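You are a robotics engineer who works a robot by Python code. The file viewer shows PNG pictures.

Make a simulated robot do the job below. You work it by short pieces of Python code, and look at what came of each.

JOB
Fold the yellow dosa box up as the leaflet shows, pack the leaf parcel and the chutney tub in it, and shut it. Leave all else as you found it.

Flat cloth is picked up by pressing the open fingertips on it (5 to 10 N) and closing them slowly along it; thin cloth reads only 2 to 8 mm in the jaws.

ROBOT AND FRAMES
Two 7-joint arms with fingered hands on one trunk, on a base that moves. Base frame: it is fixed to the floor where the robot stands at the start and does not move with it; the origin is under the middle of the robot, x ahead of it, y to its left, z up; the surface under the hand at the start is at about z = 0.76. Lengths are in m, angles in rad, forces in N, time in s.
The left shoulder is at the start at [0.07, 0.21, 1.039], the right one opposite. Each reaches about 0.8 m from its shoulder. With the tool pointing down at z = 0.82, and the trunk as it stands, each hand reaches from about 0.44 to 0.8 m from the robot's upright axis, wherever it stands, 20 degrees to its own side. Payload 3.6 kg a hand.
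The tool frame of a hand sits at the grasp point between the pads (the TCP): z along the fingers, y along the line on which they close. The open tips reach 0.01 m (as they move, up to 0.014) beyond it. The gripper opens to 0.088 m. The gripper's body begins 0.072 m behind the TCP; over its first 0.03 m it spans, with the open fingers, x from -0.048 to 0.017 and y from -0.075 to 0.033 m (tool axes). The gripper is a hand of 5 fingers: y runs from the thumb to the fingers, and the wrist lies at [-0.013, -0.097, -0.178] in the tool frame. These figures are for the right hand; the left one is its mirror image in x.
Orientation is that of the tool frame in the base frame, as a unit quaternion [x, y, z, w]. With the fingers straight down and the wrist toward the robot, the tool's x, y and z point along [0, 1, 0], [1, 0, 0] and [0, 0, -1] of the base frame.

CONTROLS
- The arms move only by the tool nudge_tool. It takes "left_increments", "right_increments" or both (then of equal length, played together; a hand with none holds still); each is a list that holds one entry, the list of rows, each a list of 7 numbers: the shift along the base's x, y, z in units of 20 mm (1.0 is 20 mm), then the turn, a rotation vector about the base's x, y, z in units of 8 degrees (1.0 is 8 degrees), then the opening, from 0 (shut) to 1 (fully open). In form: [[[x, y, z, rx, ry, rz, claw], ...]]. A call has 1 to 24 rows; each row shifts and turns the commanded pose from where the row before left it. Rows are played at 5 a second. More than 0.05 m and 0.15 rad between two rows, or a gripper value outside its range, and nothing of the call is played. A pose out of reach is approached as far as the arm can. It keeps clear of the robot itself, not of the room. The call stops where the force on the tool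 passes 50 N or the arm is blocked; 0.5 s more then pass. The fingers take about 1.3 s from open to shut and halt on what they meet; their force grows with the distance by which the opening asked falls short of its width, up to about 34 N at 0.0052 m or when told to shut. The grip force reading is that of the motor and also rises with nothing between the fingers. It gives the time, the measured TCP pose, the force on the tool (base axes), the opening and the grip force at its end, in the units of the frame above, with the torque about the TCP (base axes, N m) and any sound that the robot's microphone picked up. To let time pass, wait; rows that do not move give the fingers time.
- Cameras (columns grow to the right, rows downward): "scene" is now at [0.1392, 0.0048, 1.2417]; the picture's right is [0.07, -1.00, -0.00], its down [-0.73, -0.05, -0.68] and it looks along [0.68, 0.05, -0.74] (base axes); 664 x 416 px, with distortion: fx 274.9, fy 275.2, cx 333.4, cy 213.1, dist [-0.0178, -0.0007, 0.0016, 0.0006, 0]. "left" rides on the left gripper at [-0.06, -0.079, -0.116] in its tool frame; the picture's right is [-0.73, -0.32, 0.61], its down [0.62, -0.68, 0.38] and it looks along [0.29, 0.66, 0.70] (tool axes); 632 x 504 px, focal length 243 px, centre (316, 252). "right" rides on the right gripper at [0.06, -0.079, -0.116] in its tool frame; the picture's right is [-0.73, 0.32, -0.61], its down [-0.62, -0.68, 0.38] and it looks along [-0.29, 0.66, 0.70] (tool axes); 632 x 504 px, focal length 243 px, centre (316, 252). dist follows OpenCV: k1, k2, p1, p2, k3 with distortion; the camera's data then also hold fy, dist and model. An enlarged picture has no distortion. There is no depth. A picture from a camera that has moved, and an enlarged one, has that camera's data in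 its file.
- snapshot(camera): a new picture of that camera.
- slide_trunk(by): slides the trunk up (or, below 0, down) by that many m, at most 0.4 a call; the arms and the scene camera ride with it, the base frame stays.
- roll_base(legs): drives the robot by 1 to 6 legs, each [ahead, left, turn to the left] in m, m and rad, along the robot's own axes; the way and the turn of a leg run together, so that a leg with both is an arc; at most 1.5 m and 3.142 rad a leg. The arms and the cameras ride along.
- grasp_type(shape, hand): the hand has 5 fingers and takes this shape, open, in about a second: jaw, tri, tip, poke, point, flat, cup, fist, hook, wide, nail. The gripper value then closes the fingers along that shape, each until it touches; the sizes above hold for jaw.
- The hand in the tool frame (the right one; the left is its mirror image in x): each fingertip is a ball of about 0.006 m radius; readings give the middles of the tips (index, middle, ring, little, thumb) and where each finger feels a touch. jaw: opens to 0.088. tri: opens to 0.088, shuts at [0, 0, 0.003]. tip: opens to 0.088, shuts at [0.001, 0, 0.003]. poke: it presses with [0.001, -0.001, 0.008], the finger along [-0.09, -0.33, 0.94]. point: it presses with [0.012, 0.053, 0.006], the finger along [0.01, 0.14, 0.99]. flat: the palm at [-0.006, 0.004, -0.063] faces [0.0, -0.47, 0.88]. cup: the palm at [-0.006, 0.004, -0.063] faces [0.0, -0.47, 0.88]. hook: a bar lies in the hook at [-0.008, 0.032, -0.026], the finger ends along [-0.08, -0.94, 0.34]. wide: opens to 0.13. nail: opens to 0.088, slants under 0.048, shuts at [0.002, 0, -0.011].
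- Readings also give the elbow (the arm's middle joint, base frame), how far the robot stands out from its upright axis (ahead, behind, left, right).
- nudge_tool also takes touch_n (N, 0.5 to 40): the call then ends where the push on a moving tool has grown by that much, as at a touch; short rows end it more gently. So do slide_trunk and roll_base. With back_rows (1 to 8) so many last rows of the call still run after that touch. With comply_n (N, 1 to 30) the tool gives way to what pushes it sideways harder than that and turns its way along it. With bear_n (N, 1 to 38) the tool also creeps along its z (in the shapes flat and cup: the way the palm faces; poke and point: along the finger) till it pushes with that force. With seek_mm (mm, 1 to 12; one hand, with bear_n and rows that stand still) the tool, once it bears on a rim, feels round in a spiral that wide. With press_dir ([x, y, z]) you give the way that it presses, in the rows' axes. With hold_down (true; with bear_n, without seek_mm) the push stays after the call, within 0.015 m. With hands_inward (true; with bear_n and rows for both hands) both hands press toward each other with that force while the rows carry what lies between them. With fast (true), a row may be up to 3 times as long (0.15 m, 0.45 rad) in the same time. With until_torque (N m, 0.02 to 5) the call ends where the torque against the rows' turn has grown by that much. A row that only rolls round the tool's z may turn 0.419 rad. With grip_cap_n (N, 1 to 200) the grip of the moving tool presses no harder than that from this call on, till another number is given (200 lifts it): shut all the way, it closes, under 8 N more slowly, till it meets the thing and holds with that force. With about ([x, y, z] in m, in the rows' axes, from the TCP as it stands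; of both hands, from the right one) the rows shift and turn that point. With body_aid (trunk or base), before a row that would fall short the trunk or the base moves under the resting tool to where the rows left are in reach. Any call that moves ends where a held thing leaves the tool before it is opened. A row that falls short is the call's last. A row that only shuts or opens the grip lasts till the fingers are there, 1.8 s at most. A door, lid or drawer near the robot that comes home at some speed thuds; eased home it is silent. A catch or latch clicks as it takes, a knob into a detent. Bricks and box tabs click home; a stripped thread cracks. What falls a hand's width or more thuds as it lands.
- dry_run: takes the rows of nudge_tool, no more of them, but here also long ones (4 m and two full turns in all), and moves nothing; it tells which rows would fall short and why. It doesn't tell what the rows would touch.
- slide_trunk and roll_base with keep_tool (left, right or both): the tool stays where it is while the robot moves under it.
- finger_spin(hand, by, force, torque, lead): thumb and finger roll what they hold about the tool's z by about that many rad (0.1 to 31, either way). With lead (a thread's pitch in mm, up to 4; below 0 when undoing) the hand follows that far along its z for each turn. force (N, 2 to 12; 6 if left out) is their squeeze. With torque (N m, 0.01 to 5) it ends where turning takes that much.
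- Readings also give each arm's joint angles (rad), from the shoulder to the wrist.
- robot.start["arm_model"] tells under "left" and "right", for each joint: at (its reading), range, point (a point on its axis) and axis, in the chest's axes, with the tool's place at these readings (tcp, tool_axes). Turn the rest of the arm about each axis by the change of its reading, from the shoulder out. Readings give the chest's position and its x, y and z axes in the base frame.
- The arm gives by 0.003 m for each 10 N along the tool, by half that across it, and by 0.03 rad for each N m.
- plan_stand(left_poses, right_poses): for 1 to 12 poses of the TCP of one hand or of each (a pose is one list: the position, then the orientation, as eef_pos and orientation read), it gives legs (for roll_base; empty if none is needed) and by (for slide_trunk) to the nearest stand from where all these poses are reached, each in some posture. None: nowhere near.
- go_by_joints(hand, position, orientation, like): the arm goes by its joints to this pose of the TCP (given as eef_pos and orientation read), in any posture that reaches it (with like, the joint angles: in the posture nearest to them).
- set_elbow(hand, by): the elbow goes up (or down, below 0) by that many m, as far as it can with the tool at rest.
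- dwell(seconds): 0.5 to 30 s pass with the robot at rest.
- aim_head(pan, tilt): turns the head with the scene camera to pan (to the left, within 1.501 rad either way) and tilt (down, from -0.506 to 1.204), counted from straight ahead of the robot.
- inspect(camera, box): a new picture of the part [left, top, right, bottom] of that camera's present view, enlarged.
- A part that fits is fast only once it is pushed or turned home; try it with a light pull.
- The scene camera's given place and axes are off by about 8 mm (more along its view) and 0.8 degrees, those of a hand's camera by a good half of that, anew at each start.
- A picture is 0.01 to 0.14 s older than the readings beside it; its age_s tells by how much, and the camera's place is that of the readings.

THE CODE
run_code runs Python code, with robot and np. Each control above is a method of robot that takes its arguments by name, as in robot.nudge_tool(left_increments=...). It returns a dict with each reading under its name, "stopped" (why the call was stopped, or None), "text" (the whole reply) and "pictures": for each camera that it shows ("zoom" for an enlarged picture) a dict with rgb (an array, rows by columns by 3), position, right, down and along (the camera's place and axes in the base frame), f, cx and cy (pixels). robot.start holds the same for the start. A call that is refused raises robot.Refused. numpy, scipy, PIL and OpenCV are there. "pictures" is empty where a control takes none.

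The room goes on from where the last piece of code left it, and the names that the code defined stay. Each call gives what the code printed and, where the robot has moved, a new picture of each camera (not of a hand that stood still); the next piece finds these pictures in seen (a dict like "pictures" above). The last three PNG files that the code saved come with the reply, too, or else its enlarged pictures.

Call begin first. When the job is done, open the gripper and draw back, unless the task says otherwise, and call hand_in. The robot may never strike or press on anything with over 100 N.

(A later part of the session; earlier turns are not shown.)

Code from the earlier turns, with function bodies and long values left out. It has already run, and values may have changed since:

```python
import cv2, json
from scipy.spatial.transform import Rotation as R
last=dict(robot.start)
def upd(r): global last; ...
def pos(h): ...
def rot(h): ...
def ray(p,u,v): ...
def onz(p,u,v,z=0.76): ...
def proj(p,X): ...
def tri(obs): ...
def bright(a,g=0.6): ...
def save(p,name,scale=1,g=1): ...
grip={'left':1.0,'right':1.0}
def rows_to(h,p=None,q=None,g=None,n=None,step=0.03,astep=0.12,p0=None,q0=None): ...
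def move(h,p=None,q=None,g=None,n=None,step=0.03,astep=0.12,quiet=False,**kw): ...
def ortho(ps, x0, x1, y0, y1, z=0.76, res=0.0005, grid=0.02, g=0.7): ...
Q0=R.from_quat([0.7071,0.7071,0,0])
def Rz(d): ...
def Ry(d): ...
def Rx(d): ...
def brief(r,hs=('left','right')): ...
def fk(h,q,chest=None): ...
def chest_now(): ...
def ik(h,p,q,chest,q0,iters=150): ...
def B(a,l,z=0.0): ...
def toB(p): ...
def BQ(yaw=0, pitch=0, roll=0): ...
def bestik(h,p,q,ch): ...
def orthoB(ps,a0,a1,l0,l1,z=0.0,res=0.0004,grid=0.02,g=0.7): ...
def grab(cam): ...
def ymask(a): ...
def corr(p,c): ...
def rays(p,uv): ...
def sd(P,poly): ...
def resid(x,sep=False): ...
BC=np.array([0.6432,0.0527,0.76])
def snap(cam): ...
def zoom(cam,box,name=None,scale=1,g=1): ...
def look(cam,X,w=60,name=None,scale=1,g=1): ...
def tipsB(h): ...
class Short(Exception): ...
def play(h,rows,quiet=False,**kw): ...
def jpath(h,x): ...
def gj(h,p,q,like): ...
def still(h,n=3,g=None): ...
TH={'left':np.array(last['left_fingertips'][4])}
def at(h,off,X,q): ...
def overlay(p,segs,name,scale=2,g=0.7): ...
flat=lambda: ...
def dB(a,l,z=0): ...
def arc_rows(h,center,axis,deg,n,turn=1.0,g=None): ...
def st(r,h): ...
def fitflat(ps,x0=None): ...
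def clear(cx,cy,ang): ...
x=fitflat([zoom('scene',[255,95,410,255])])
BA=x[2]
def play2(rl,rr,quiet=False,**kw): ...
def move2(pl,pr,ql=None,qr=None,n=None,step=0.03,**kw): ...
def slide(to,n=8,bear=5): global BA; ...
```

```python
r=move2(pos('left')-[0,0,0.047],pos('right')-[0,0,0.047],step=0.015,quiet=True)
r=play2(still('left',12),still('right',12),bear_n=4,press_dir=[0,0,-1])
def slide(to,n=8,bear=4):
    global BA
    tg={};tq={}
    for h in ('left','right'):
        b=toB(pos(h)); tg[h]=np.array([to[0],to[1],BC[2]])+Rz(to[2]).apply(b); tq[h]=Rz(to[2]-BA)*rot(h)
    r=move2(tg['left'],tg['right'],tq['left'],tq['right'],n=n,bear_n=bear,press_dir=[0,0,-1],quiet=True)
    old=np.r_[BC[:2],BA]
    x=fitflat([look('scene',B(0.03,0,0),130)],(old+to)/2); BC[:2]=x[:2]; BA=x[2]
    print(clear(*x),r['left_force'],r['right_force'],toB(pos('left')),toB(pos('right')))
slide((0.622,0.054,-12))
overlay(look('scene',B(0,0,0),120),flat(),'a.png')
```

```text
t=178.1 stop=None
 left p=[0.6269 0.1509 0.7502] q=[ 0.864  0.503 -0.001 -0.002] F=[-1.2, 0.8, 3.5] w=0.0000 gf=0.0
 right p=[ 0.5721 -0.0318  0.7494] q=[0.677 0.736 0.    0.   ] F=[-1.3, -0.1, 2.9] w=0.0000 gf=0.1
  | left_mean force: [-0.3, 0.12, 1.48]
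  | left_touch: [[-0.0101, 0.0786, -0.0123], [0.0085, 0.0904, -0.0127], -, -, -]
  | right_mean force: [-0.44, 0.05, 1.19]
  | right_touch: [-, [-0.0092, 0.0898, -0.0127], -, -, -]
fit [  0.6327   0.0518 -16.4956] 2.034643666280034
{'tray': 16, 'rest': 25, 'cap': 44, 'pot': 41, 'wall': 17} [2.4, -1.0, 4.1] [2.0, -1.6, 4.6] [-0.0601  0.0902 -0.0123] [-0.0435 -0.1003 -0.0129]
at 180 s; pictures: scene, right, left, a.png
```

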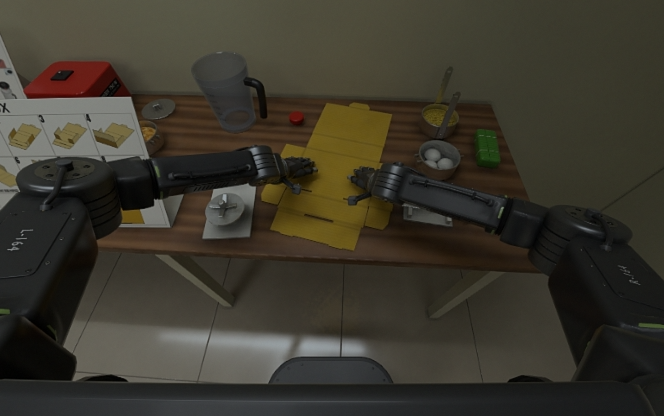

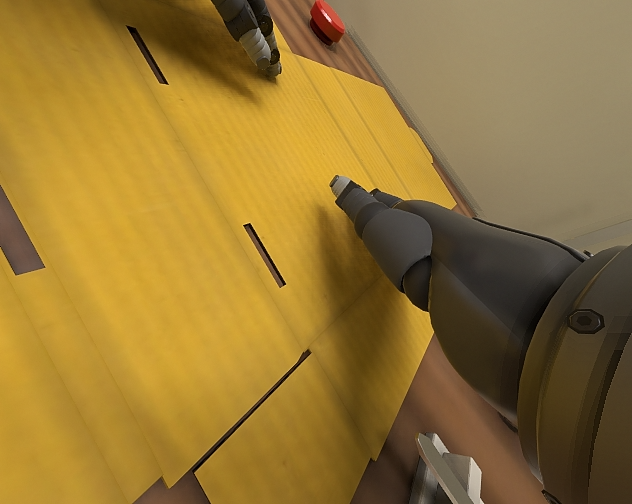

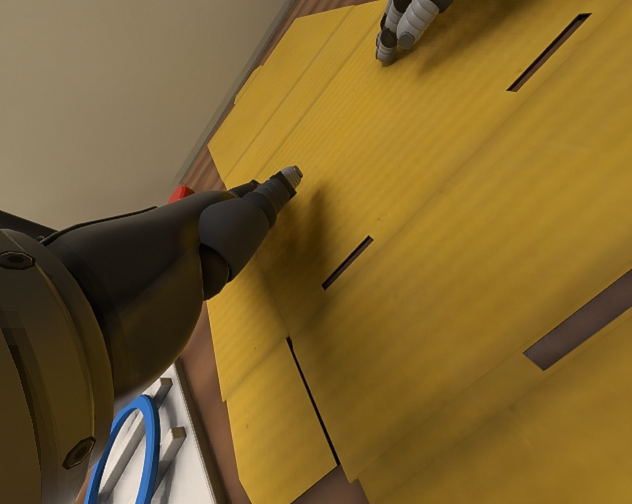

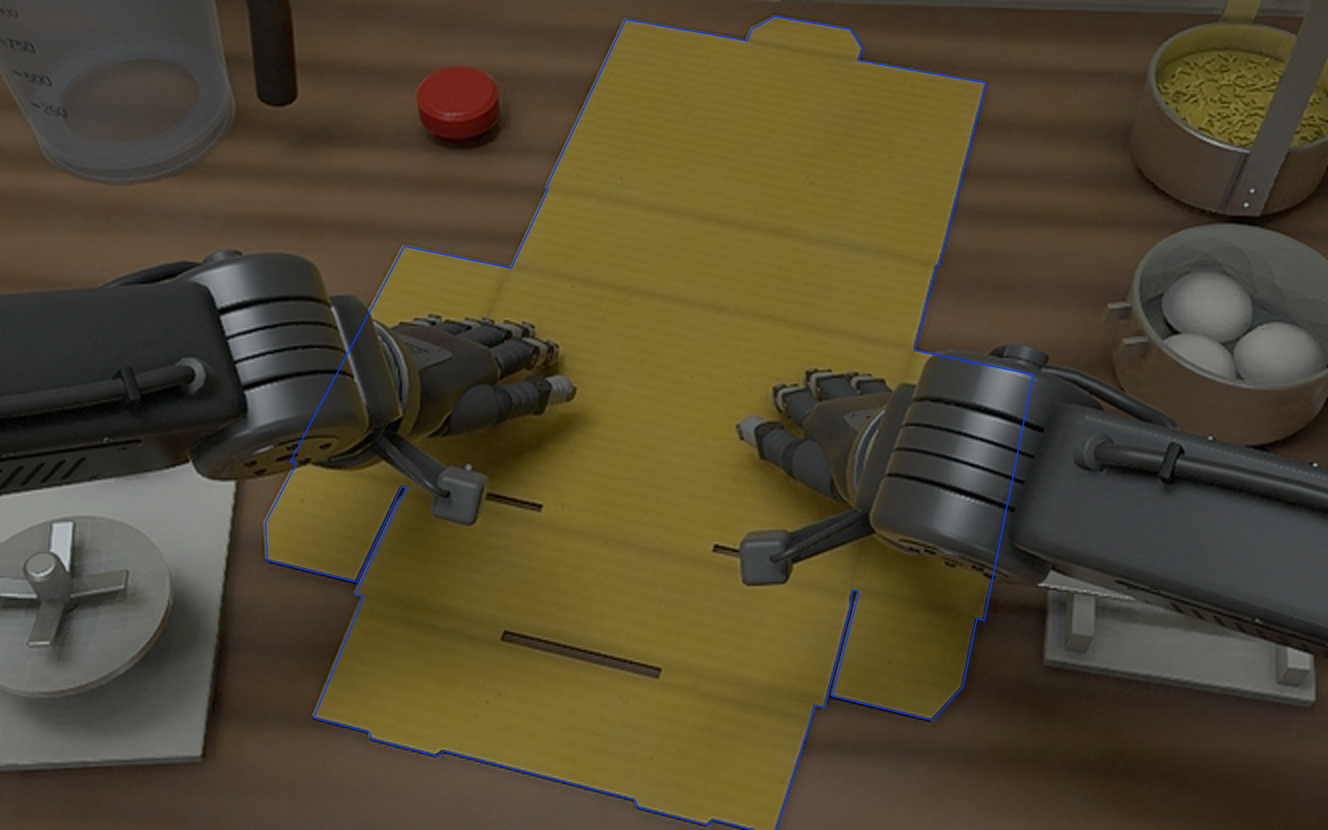

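```python
t0=(tipsB('left')[1],tipsB('right')[1])
slide((BC[0]-0.012,BC[1]+0.0,BA+3),bear=3)
print(t0,tipsB('left')[1],tipsB('right')[1],last.get('left_touch'),last.get('right_touch'))
```

```text
fit [  0.624    0.0535 -15.813 ] 1.5475569069613933
{'tray': 15, 'rest': 24, 'cap': 43, 'pot': 44, 'wall': 25} [1.8, -1.0, 4.2] [0.8, 0.2, 3.6] [-0.0656  0.0844 -0.0104] [-0.0421 -0.1029 -0.0107]
(array([30.3428, 87.244 ,  4.232 ]), array([ 40.4567, -68.5709,   3.8463])) [24.1417 84.3298  4.6473] [ 38.8584 -67.6405   4.7728] [None, [0.0091, 0.0886, -0.0119], None, None, None] [None, [-0.0088, 0.0884, -0.0106], None, None, None]
at 183 s; pictures: scene, right, left, 237_zoom.png
```

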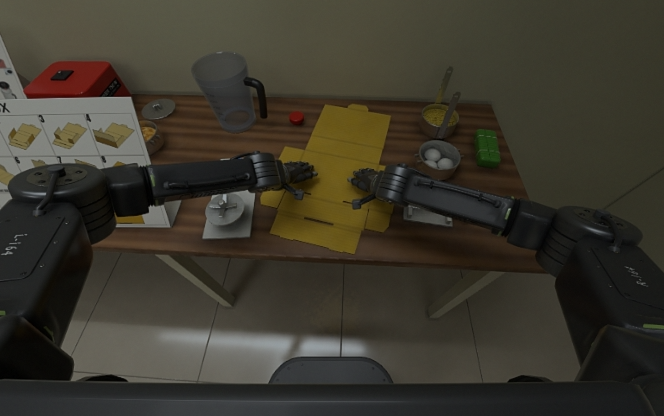

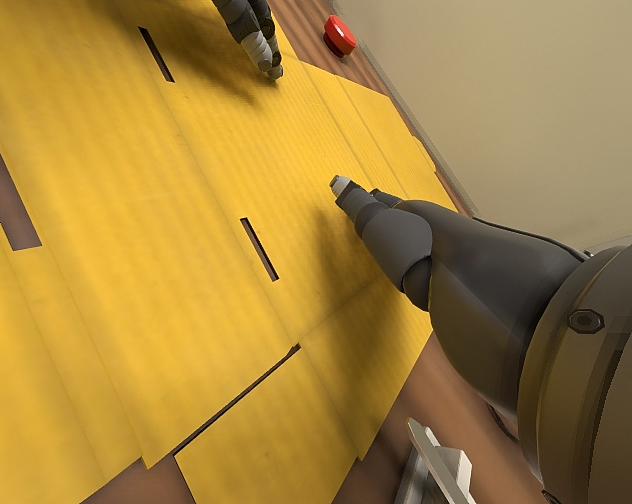

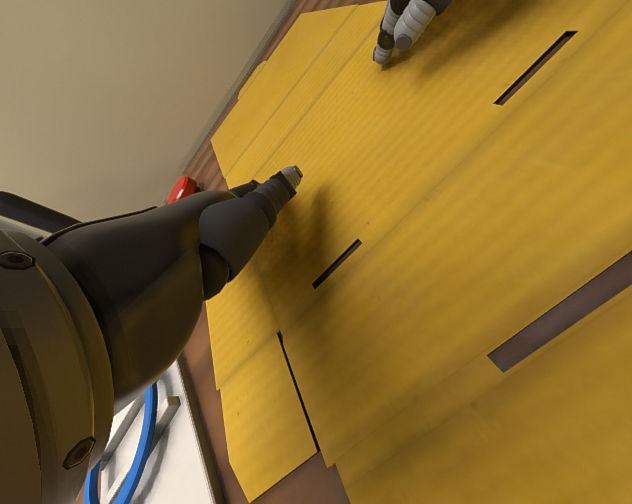

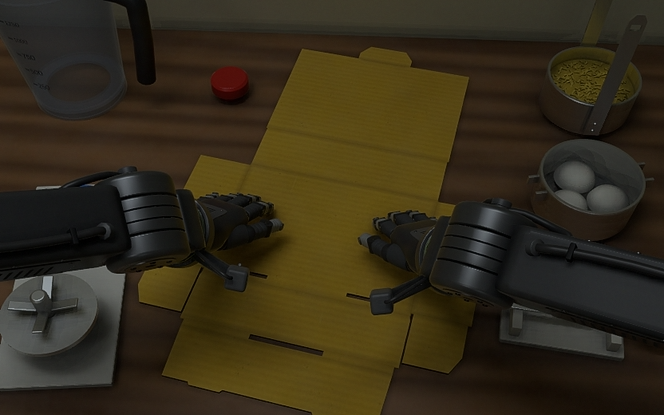

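```python
r=move2(pos('left')+[0,0,0.09],pos('right')+[0,0,0.09],quiet=True)
for h in ('left','right'): r=upd(robot.grasp_type(shape='poke',hand=h)); grip[h]=1.0
r=upd(robot.roll_base(legs=[[0.06,0,0]])); print(r['robot x, y, heading'])
r=upd(robot.slide_trunk(by=-0.02)); 
PK={h:np.array(last[h+'_fingertips'][0]) for h in ('left','right')}; print(PK)
PK={'left':np.array([-0.002,0.0028,0.0035]),'right':np.array([0.002,0.0028,0.0035])}
ql=Rz(-25)*Q0; qr=Rz(10)*Q0
r=move2(at('left',PK['left'],B(0.092,0.121,0.05),ql),at('right',PK['right'],B(0.092,-0.121,0.05),qr),ql,qr)
x=fitflat([look('scene',B(0.03,0,0),130)]); BC[:2]=x[:2]; BA=x[2]
print(tipsB('left')[0],tipsB('right')[0])
overlay(look('left',B(0.08,0.11,0),110),flat(),'a.png',1)
overlay(look('right',B(0.08,-0.11,0),110),flat(),'b.png',1)
```

```text
[0.0659, 0.0693, -0.007]
{'left': array([-0.0022, -0.0001,  0.002 ]), 'right': array([ 0.0012, -0.0021,  0.0021])}
t=190.6 stop=None
 left p=[0.7423 0.1465 0.8169] q=[ 0.842  0.539  0.    -0.002] F=[-0.5, 0.4, 0.0] w=0.0001 gf=0.0
 right p=[ 0.6779 -0.0913  0.814 ] q=[0.644 0.765 0.    0.   ] F=[0.6, 0.6, -0.2] w=0.0000 gf=0.1
fit [  0.6221   0.0542 -15.8532] 0.6683101759630116
[ 89.9926 119.4529  52.8956] [  91.0354 -124.5701   49.9   ]
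at 191 s; pictures: scene, right, left, a.png, b.png
```

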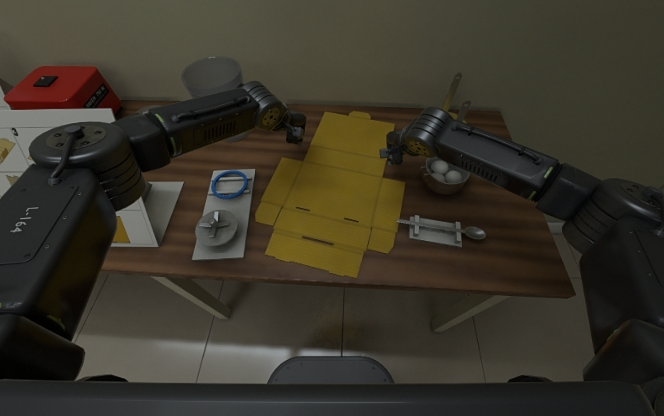

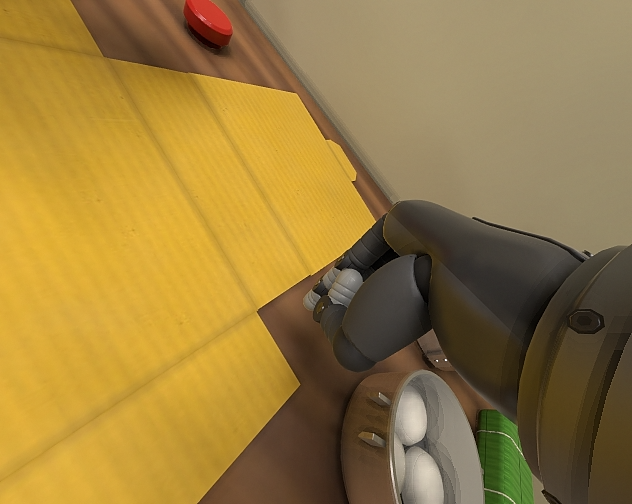

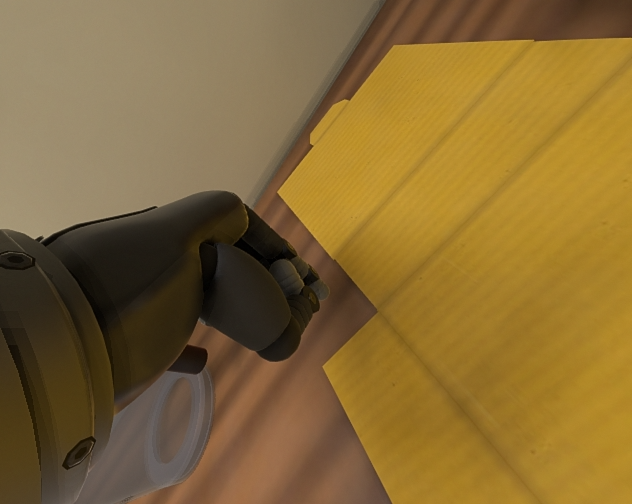

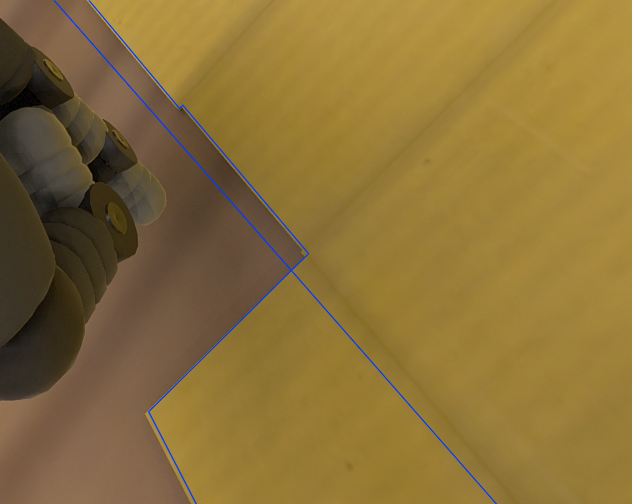

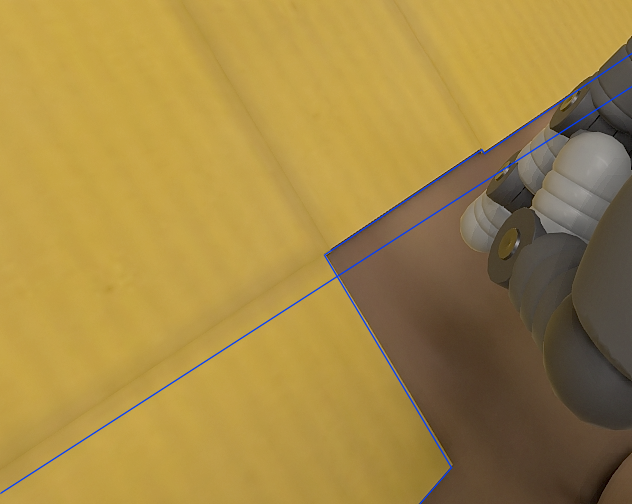

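```python
PK={'left':np.array([-0.002,0.0,0.0025]),'right':np.array([0.0015,-0.002,0.0025])}
r=move2(at('left',PK['left'],B(0.092,0.119,0.013),ql),at('right',PK['right'],B(0.092,-0.119,0.013),qr),step=0.015,quiet=True)
r=play2(still('left',12),still('right',12),bear_n=1.5,press_dir=[0,0,-1])
print(tipsB('left')[0],tipsB('right')[0])
def draw(to,n=8):
    global BA
    tg={}
    for h,s_ in (('left',1),('right',-1)):
        X=np.array([to[0],to[1],0])+Rz(to[2]).apply([0.0855,s_*0.1175,0]); tp=pos(h)+rot(h).apply(last[h+'_fingertips'][0])
        d=X-tp; d[2]=0; tg[h]=pos(h)+d
    r=move2(tg['left'],tg['right'],n=n,bear_n=1.5,press_dir=[0,0,-1],quiet=True)
    old=np.r_[BC[:2],BA]
    x=fitflat([look('scene',B(0.03,0,0),150)],(old+to)/2); BC[:2]=x[:2]; BA=x[2]
    print(clear(*x),r['left_force'],r['right_force'],tipsB('left')[0],tipsB('right')[0])
    return x
x=draw((0.61,0.055,-11))
```

```text
t=194.7 stop=None
 left p=[0.7465 0.1441 0.768 ] q=[ 0.842  0.539  0.001 -0.001] F=[-0.2, 0.0, 0.6] w=0.0001 gf=0.0
 right p=[ 0.6792 -0.0846  0.7706] q=[ 0.643  0.766  0.    -0.001] F=[-0.6, -0.3, 0.4] w=0.0000 gf=0.1
  | left_mean force: [0.14, -0.03, 0.01]
  | left_touch: [[-0.0049, 0.0021, 0.0086], -, -, -, -]
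  | right_mean force: [0.03, -0.09, -0.02]
[ 94.6942 118.2919   3.994 ] [  90.4513 -117.7749    6.5045]
fit [  0.6103   0.0557 -11.4531] 0.9440736185304527
{'tray': 16, 'rest': 21, 'cap': 28, 'pot': 49, 'wall': 36} [1.3, 0.2, 1.6] [0.9, -1.8, 3.8] [ 83.1293 117.8349   2.6953] [  89.7433 -115.675     4.5037]
at 197 s; pictures: scene, right, left, 256_zoom.png
```

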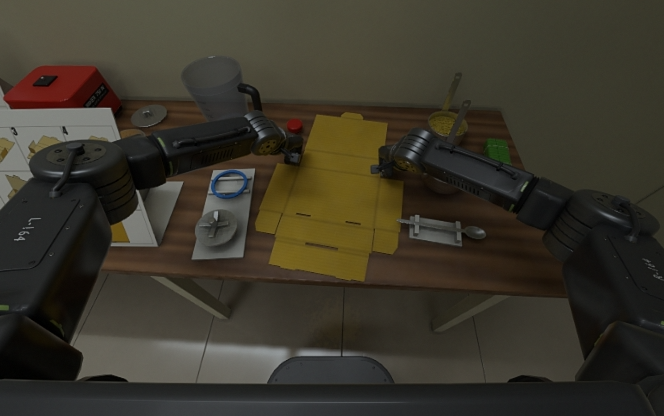

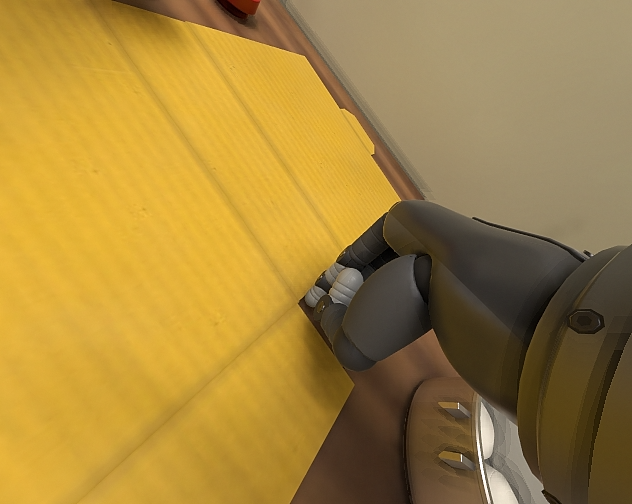

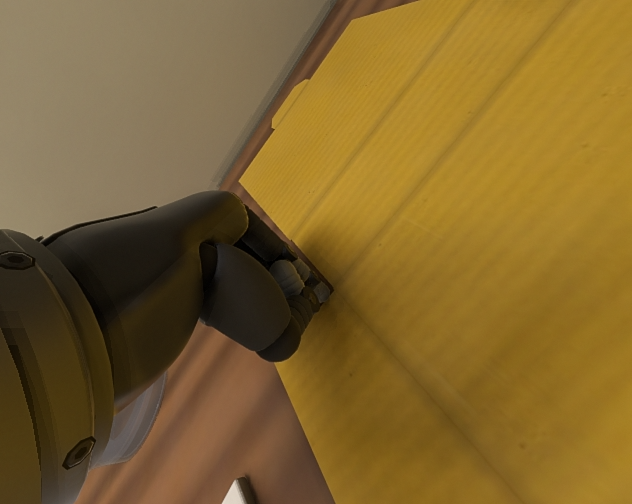

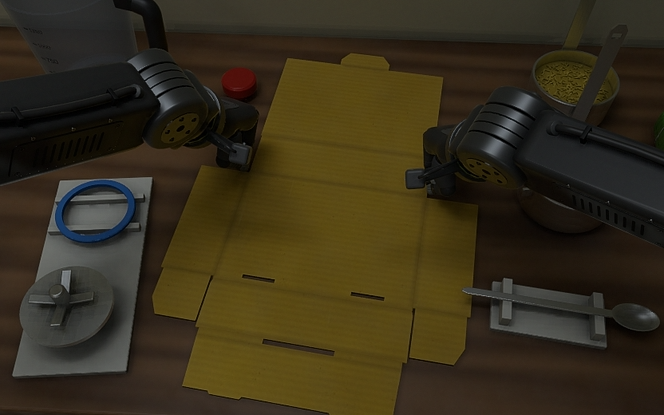

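```python
for to in [(0.58,0.058,-9),(0.555,0.062,-7.5),(0.533,0.064,-5.5),(0.515,0.068,-2),(0.495,0.070,0)]:
    x=draw(to)
    if np.hypot(x[0]-to[0],x[1]-to[1])>0.006 or abs(x[2]-to[2])>2: print('off'); break
```

```text
fit [  0.5804   0.0605 -10.581 ] 1.0557349710730164
{'tray': 12, 'rest': 19, 'cap': 25, 'pot': 60, 'wall': 65} [0.3, 0.7, 1.2] [-0.7, 0.8, 0.9] [ 85.0309 117.2527   4.0944] [  86.4132 -118.0371    4.8056]
fit [ 0.5579  0.0612 -6.8563] 0.9070316542985624
{'tray': 15, 'rest': 13, 'cap': 10, 'pot': 68, 'wall': 87} [-0.3, -0.8, 0.8] [0.8, 0.3, 4.2] [ 84.4849 117.1176   5.5944] [  84.7976 -117.5688    6.3061]
fit [ 0.53    0.0662 -6.4886] 1.0276380008204855
{'tray': 11, 'rest': 15, 'cap': 11, 'pot': 85, 'wall': 115} [1.3, -0.2, 1.6] [0.3, 0.0, 1.9] [ 81.7561 119.0765   5.2948] [  87.5916 -119.0664    3.4024]
fit [ 0.5171  0.0682 -2.6304] 1.0122141988589823
{'tray': 14, 'rest': 14, 'cap': 17, 'pot': 91, 'wall': 129} [0.8, -0.6, 0.8] [-0.1, 0.4, -1.0] [ 84.558  117.7233   4.2973] [  84.5646 -115.6389    4.4026]
fit [ 0.4987  0.0686 -0.1327] 1.0061955503248634
{'tray': 16, 'rest': 13, 'cap': 39, 'pot': 99, 'wall': 147} [1.1, -1.1, 0.8] [-0.4, 0.2, 1.3] [ 83.5201 116.8478   3.6935] [  80.7311 -117.201     5.1028]
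at 209 s; pictures: scene, right, left, 266_zoom.png, 269_zoom.png, 272_zoom.png
```

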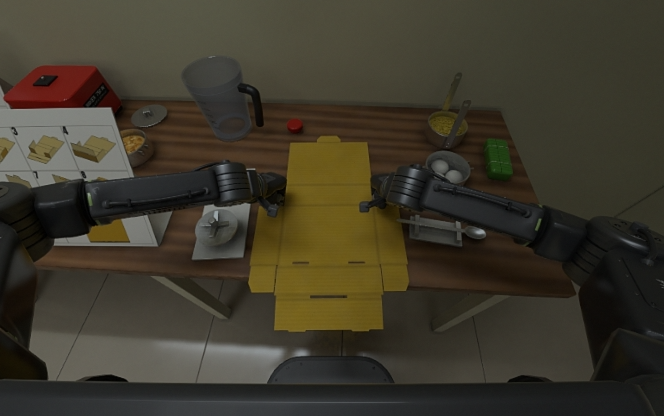

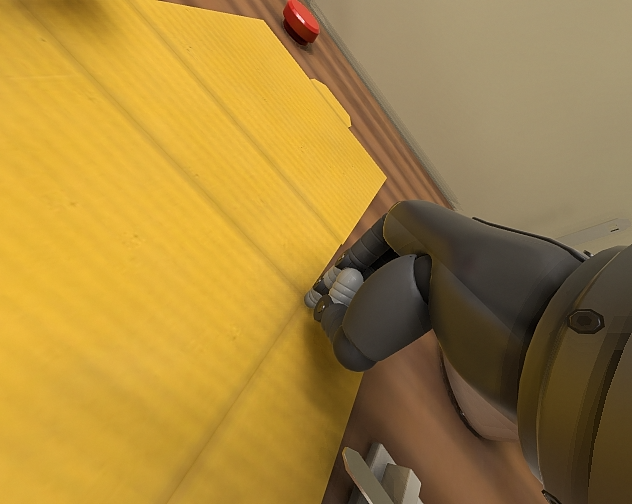

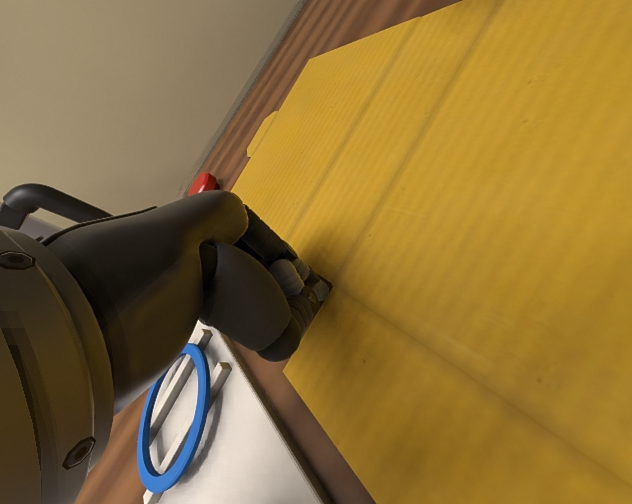

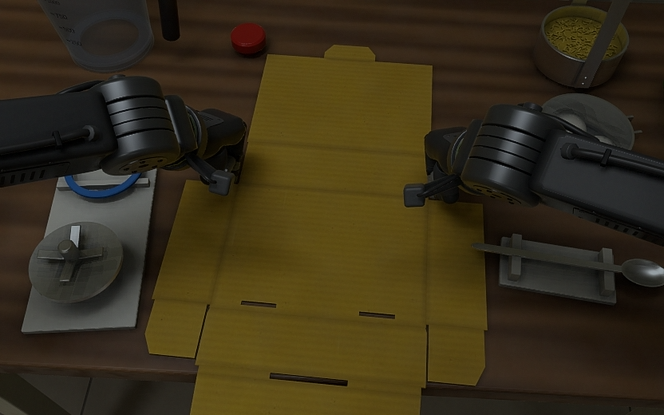

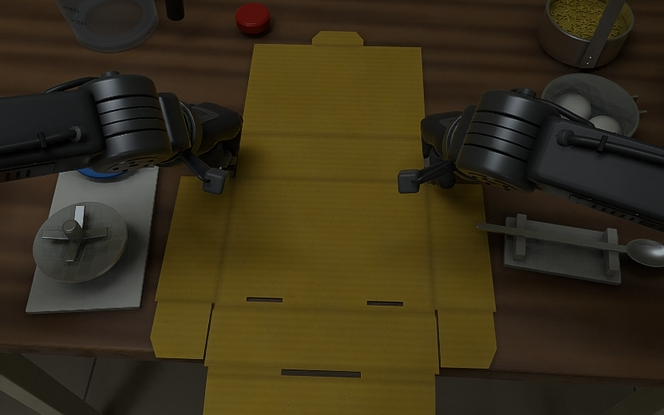

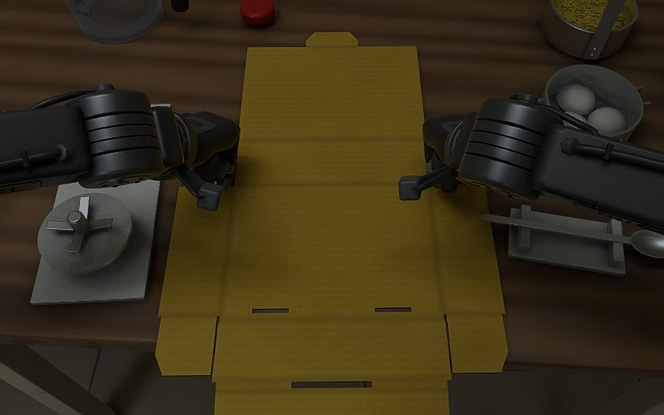

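```python
for to in [(0.475,0.070,0),(0.45,0.070,0),(0.424,0.070,0)]:
    x=draw(to)
    if np.hypot(x[0]-to[0],x[1]-to[1])>0.008 or abs(x[2]-to[2])>2: print('off'); break
```

```text
fit [0.4798 0.0677 1.5524] 1.0188124784037704
{'tray': 18, 'rest': 12, 'cap': 61, 'pot': 109, 'wall': 165} [-0.6, 1.0, 2.9] [0.7, -0.2, 1.8] [ 83.0675 119.8348   5.3937] [  82.1548 -116.4163    4.797 ]
fit [0.4544 0.0669 1.7826] 1.1126598954843623
{'tray': 18, 'rest': 12, 'cap': 83, 'pot': 125, 'wall': 191} [0.7, 0.2, 3.3] [1.5, 0.0, 2.9] [ 85.2625 117.2214   3.8982] [  77.035  -117.6147    5.597 ]
fit [0.4298 0.0675 1.6575] 1.2627719700569473
{'tray': 17, 'rest': 14, 'cap': 103, 'pot': 140, 'wall': 215} [1.0, 1.1, 3.4] [1.4, 0.2, 0.9] [ 82.3854 116.1816   4.4975] [  77.2421 -117.2915    5.397 ]
at 215 s; pictures: scene, right, left, 276_zoom.png, 279_zoom.png, 282_zoom.png
```

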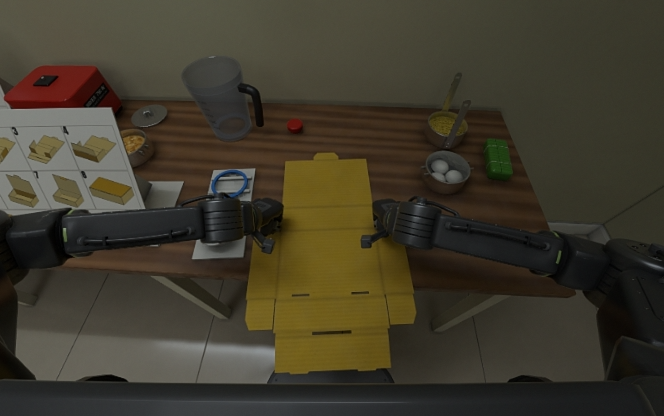

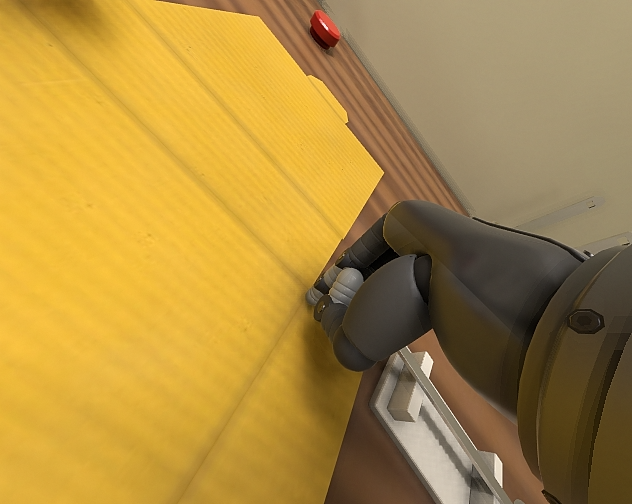

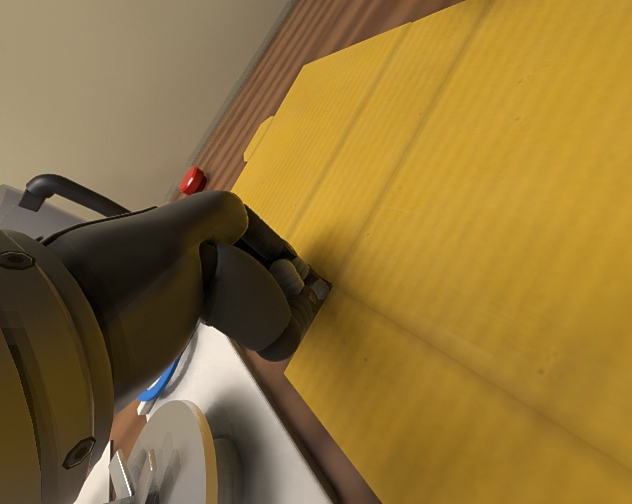

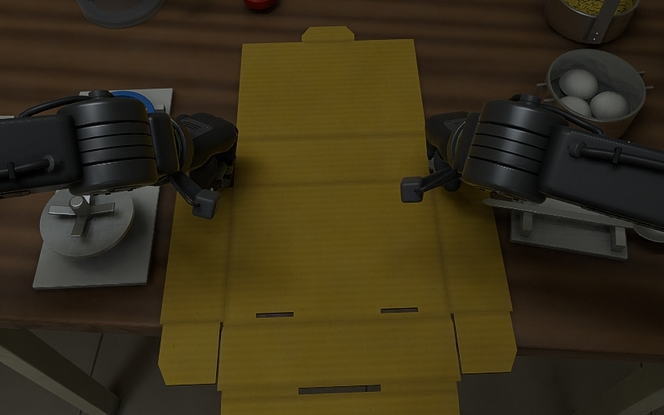

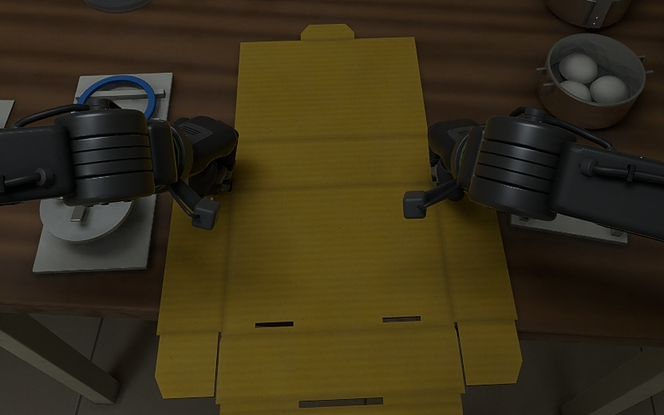

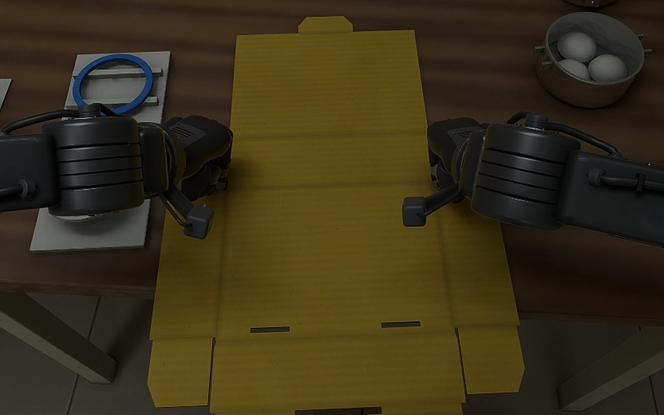

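```python
r=move('right',pos('right')+[0,0,0.006],quiet=True)
r=move('right',pos('right')+[0.013,0,0],quiet=True)
r=move('right',pos('right')+[0,0,-0.005],quiet=True)
r=play('right',still('right',8),bear_n=2.0,press_dir=[0,0,-1],quiet=True)
x=draw((0.421,0.070,-1.5),n=6)
r=move2(pos('left')+[0.004,0,0.06],pos('right')+[0.004,0,0.06],quiet=True)
r=upd(robot.roll_base(legs=[[-0.14,0,0]])) if False else None
r=move2(pos('left')+[0,0.05,0.10],pos('right')+[0,-0.05,0.10],quiet=True)
r=upd(robot.roll_base(legs=[[-0.15,0,0]])); print(r['robot x, y, heading'],r['chest position'])
sc=look('scene',B(0.03,0,0),150)
x=fitflat([sc]); BC[:2]=x[:2]; BA=x[2]
overlay(sc,flat(),'a.png')
```

```text
fit [ 0.4176  0.0694 -1.0725] 1.1036750652494849
{'tray': 16, 'rest': 13, 'cap': 119, 'pot': 130, 'wall': 228} [0.3, 0.4, 0.6] [1.7, 0.7, 0.5] [ 88.5106 119.0255   4.7889] [  86.2186 -117.771     3.4029]
[-0.0867, 0.0667, 0.007] [-0.0849, 0.0691, 1.1377]
fit [ 0.417   0.0685 -1.0789] 0.5484177528694075
at 227 s; pictures: scene, right, left, a.png
```

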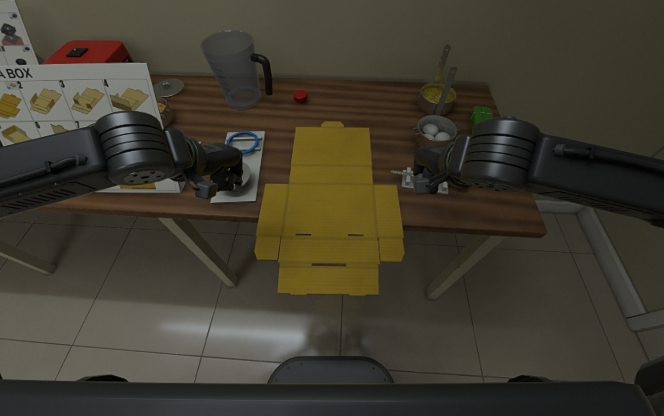

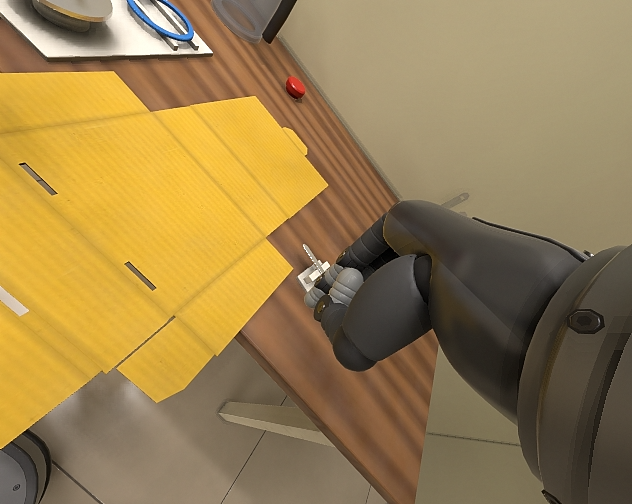

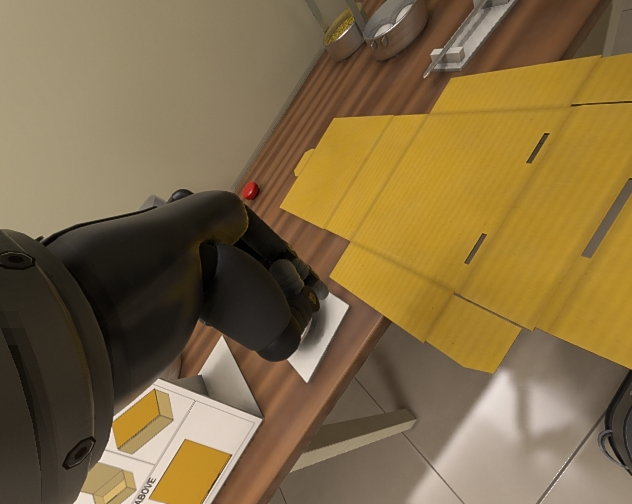

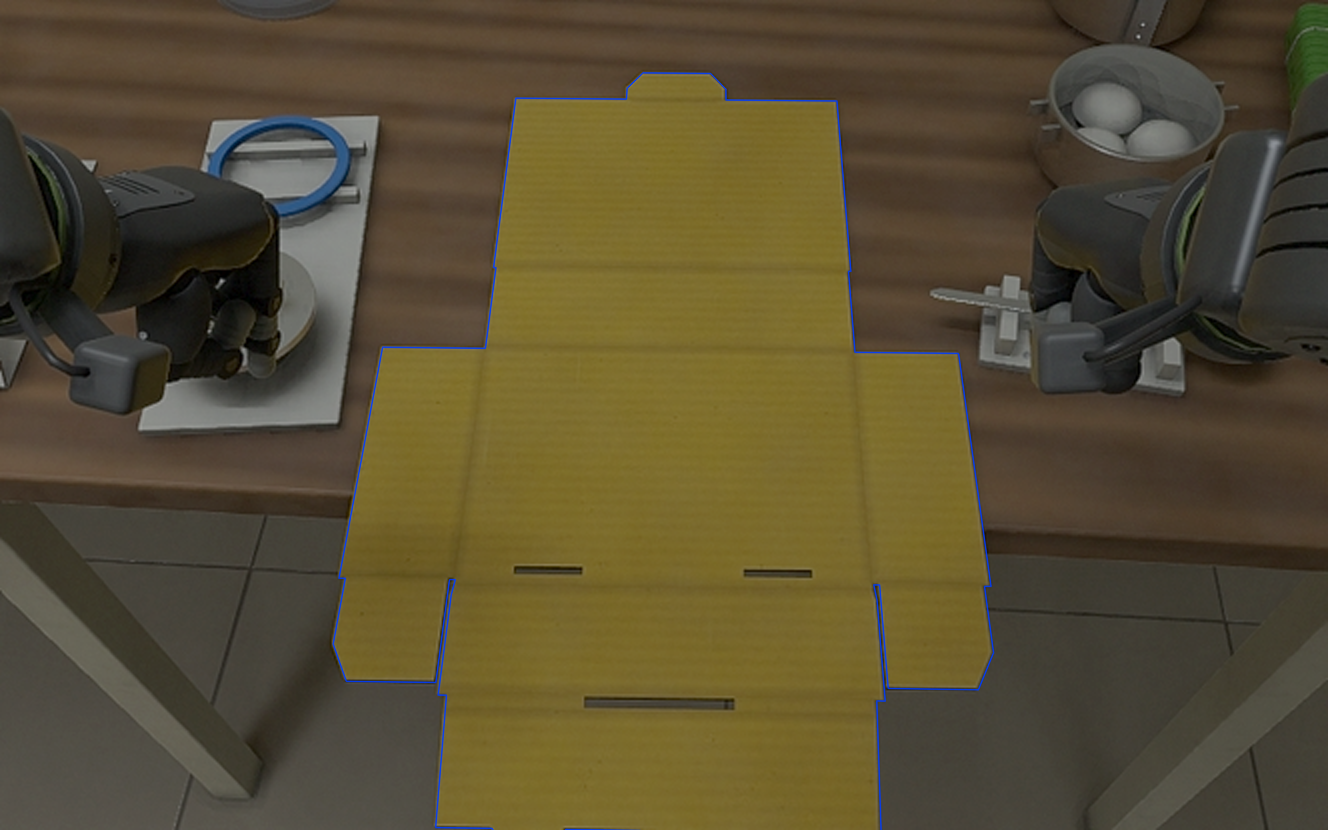

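```python
r=upd(robot.grasp_type(shape='nail',hand='left')); r=move('left',g=0.52,n=4,quiet=True)
TH['left']=np.array([0,-0.0293,-0.0107])
qr=BQ(50)
r=move('right',B(0.015,-0.03,0.07),qr,quiet=True)
r=move('right',B(0.015,-0.03,0.016),qr,step=0.02,quiet=True)
r=play('right',still('right',10),bear_n=12,hold_down=True,press_dir=[0,0,-1])
qL=BQ(-78,25)
r=move('left',at('left',TH['left'],B(-0.056,0.195,0.09),qL),qL,quiet=True)
print(r['left_joint angles'],r['left_elbow'])
r=move('left',at('left',TH['left'],B(-0.056,0.192,-0.011),qL),qL,step=0.015,touch_n=3); print(tipsB('left'))
```

```text
t=235.1 stop=None
 right p=[0.4343 0.0407 0.7707] q=[ 0.35   0.937 -0.001  0.001] F=[-0.9, -1.4, 11.9] w=0.0000 gf=0.0
  | left_mean force: [-0.28, -0.17, -0.04]
  | right_mean force: [0.87, -0.18, 9.76]
  | right_still pressing with: 12
  | right_touch: [[0.0034, 0.001, 0.0078], -, -, -, -]
[0.977, 1.136, -1.351, 1.787, 2.382, -0.703, -1.4] [0.116, 0.5465, 1.0559]
t=242.6 stop=None
 left p=[0.3708 0.2307 0.7544] q=[0.971 0.092 0.022 0.217] F=[0.5, 0.0, 0.0] w=0.0458 gf=0.0
  | right_still pressing with: 12
  | right_touch: [[0.0041, 0.0033, 0.0088], -, -, -, -]
[[-44.3408 139.3949  14.4606]
 [-45.3642 181.7715  26.6961]
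 [-33.768  190.1868  31.6125]
 [-26.1783 194.8336  36.314 ]
 [-55.2943 192.4936 -10.068 ]]
at 243 s; pictures: scene, right, left
```

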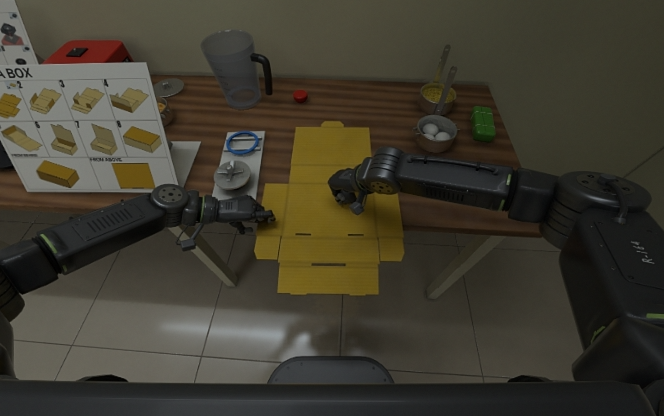

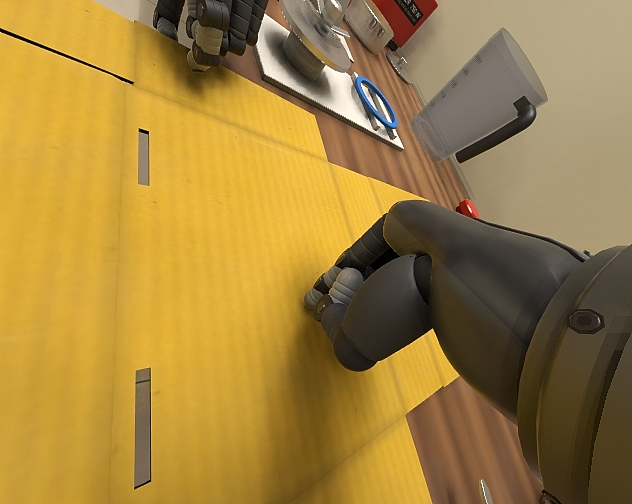

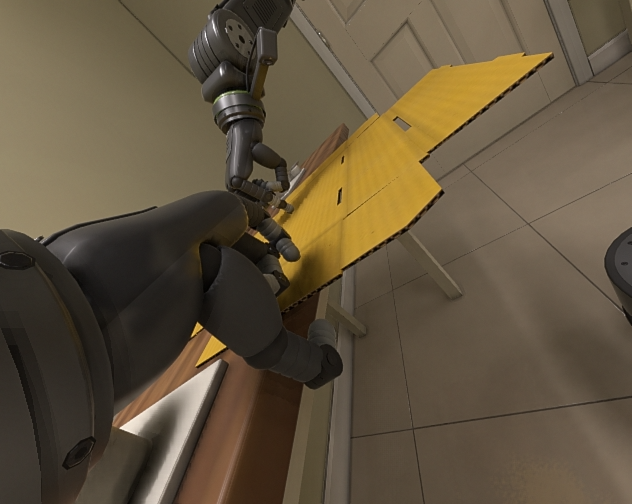

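```python
ZOFF={'left':-0.0015,'right':0.0}
def wallpt(s_,th,rho=0.054,a=-0.056,off=0.0075):
    t=np.radians(th)
    return B(a,s_*(0.1112+rho*np.cos(t)+off*np.sin(t)),0.00125+rho*np.sin(t)-off*np.cos(t))
def path(h,poses,g=None,**kw):
    rows=[];pp,qq=pos(h),rot(h)
    for p,q in poses:
        rows+=rows_to(h,p,q,g,None,step=0.02,p0=pp,q0=qq); pp,qq=p,q
    tail=kw.pop('tail',0)
    if g is not None: grip[h]=g
    return play(h,rows+still(h,tail),quiet=True,**kw)
def mf(r,h): return Rz(-BA).apply(r.get(h+'_mean force',r[h+'_force'])).round(2)
def foldside(h,ths,q,**kw):
    s_=1 if h=='left' else -1
    r=path(h,[(at(h,TH[h],wallpt(s_,t,**kw)+[0,0,ZOFF[h]],q),q) for t in ths],tail=4)
    F=mf(r,h); t=np.radians(ths[-1]); tp=tipsB(h)[4]
    M=(-F[2]*(abs(tp[1])-111.2)+s_*F[1]*(tp[2]-1.2))/1000
    print(ths[-1],r['stopped'],'F',F,'M %.3f'%M,'thumb',tp.round(1),r.get(h+'_touch')); return r
r=move('left',at('left',TH['left'],B(-0.056,0.166,-0.011),qL),qL,step=0.008,touch_n=3)
for ths in ([0,5,10],[15,20],[25,30],[35,40,45]): r=foldside('left',ths,qL)
```

```text
t=244.3 stop=None
 left p=[0.3702 0.2053 0.7523] q=[0.972 0.093 0.021 0.213] F=[1.3, 0.5, 0.9] w=0.0458 gf=0.1
  | right_still pressing with: 12
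  | right_touch: [[0.0041, 0.0032, 0.0088], -, -, -, -]
10 None F [ 0.   -0.04 -1.58] M 0.087 thumb [-56.7 166.2   1.3] [None, None, None, None, [0.0, -0.0268, -0.0147]]
20 None F [-0.25  0.78 -3.24] M 0.187 thumb [-54.5 166.3  12. ] [None, None, None, None, [-0.0002, -0.0254, -0.0151]]
30 None F [ 1.24  1.13 -3.17] M 0.181 thumb [-56.6 161.4  20.7] [None, None, None, None, [-0.0011, -0.0262, -0.0133]]
45 None F [-1.55  1.25 -3.13] M 0.180 thumb [-56.3 156.3  32. ] [None, None, None, None, [-0.0005, -0.0248, -0.0141]]
at 251 s; pictures: scene, right, left
```

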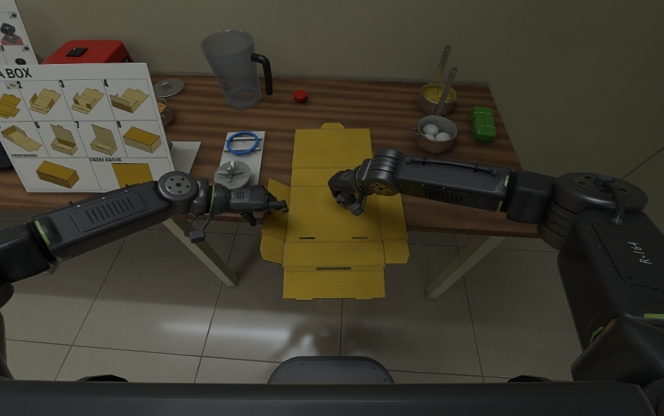

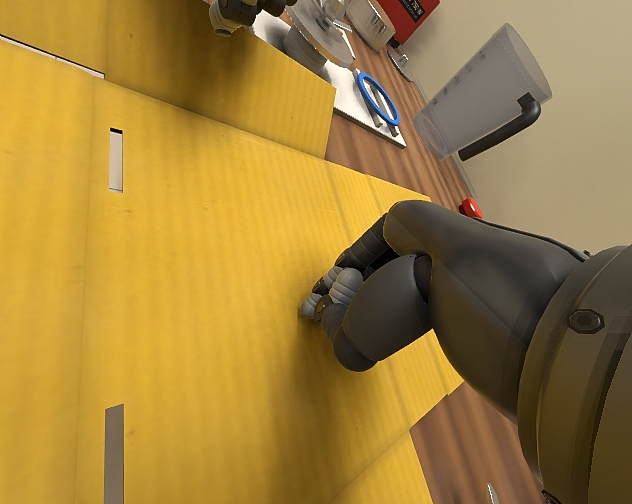

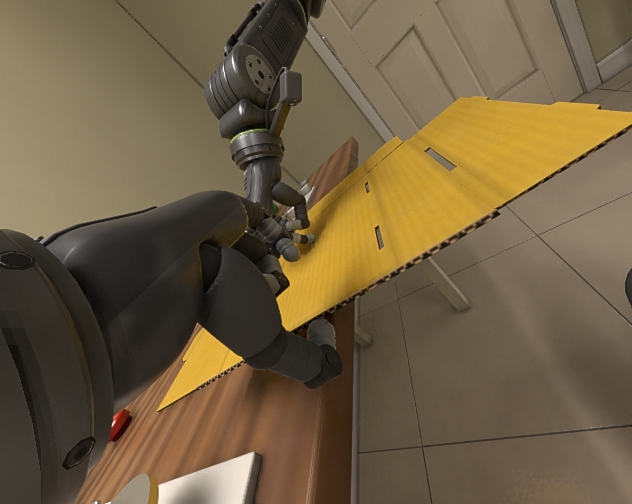

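```python
SCL=1.0065
ANG=dict(sl=42,sr=0,el=0,er=0,f=0,s=0,i=0,b=0,lid=0,tab=0)
def hinge(p,ax,deg):
    Rm=R.from_rotvec(np.array(ax,float)*np.radians(deg)).as_matrix(); p=np.array([p[0],p[1],1.25]); T=np.eye(4);T[:3,:3]=Rm;T[:3,3]=p-Rm@p; return T
def panels(A=None,zs=2.5):
    A=ANG if A is None else A; P={}
    I=np.eye(4)
    P['base']=(I,[(81,110.5),(-80,110.5),(-80,-110.5),(81,-110.5)])
    P['slotl']=(I,[(-68,43),(-73,43),(-73,79),(-68,79)]);P['slotr']=(I,[(-68,-43),(-73,-43),(-73,-79),(-68,-79)])
    for k,e,s_ in (('sl','el',1),('sr','er',-1)):
        T=hinge((0,s_*110.5),(s_,0,0),A[k]); P[k]=(T,[(80,s_*110.5),(80,s_*172.2),(-76,s_*172.2),(-76,s_*110.5)])
        T=T@hinge((-76,0),(0,1,0),A[e]); P[e]=(T,[(-76,s_*168.8),(-114,s_*168.8),(-134.3,s_*158.7),(-134.3,s_*113.6),(-76,s_*113.6)])
    T=hinge((-80,0),(0,1,0),A['f']); P['f']=(T,[(-80,111),(-141,111.6),(-141,-111.6),(-80,-111)])
    T=T@hinge((-141,0),(0,1,0),A['s']); P['s']=(T,[(-141,107.4),(-149.5,107),(-149.5,-107),(-141,-107.4)]); P['slot']=(T,[(-141.5,37.5),(-147.5,37.5),(-147.5,-37.5),(-141.5,-37.5)])
    T=T@hinge((-149.5,0),(0,1,0),A['i']); hh=[(-149.5,107),(-207.2,104.6),(-207.2,78),(-210.2,76),(-210.2,45.5),(-207.2,43.5)]; P['i']=(T,hh+[(a,-l) for a,l in hh[::-1]])
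    T=hinge((81,0),(0,-1,0),A['b']); P['b']=(T,[(81,110.5),(145,110.5),(145,-110.5),(81,-110.5)])
    T=T@hinge((145,0),(0,-1,0),A['lid']); P['lid']=(T,[(145,112),(302.7,112),(302.7,-112),(145,-112)])
    T=T@hinge((302.7,0),(0,-1,0),A['tab']); hh=[(302.7,34.7),(314,34.7),(330.5,24)]; P['tab']=(T,hh+[(a,-l) for a,l in hh[::-1]])
    out={}
    for k,(T,pts) in P.items():
        X=(np.c_[np.array(pts),np.full(len(pts),zs),np.ones(len(pts))]@T.T)[:,:3]*SCL/1000
        out[k]=BC+Rz(BA).apply(X)
    return out
def overlay(p,segs=None,name=None,scale=2,g=0.7):
    if segs is None: segs=list(panels().values())
    a=bright(p['rgb'],g); a=cv2.resize(a,None,fx=scale,fy=scale,interpolation=cv2.INTER_CUBIC)
    for s_ in segs:
        s_=np.array(s_)
        for A_,B_ in zip(s_,np.roll(s_,-1,0)):
            X=np.linspace(A_,B_,12); X=X[(X-p['position'])@p['along']>0.02]
            if len(X)<2: continue
            uv=(proj(p,X)+0.5)*scale-0.5
            cv2.polylines(a,[np.int32(np.clip(uv,-1e4,1e4)*16)],False,(0,60,255),1,cv2.LINE_AA,4)
    if name: save(a,name)
    return a
sc=look('scene',B(0.03,0,0),150)
x=fitflat([sc]); BC[:2]=x[:2]; BA=x[2]
overlay(sc,None,'a.png'); print(tipsB('right')[0],last['right_fingertips'][0],tipsB('left')[4],pos('right'))
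```

```text
fit [0.4095 0.0621 0.2305] 6.44506089173346
[ 15.6943 -24.0635   8.7996] [0.0041, -0.0087, -0.0023] [-45.2205 163.9067  32.0472] [0.4341 0.042  0.7685]
at 251 s; pictures: a.png
```

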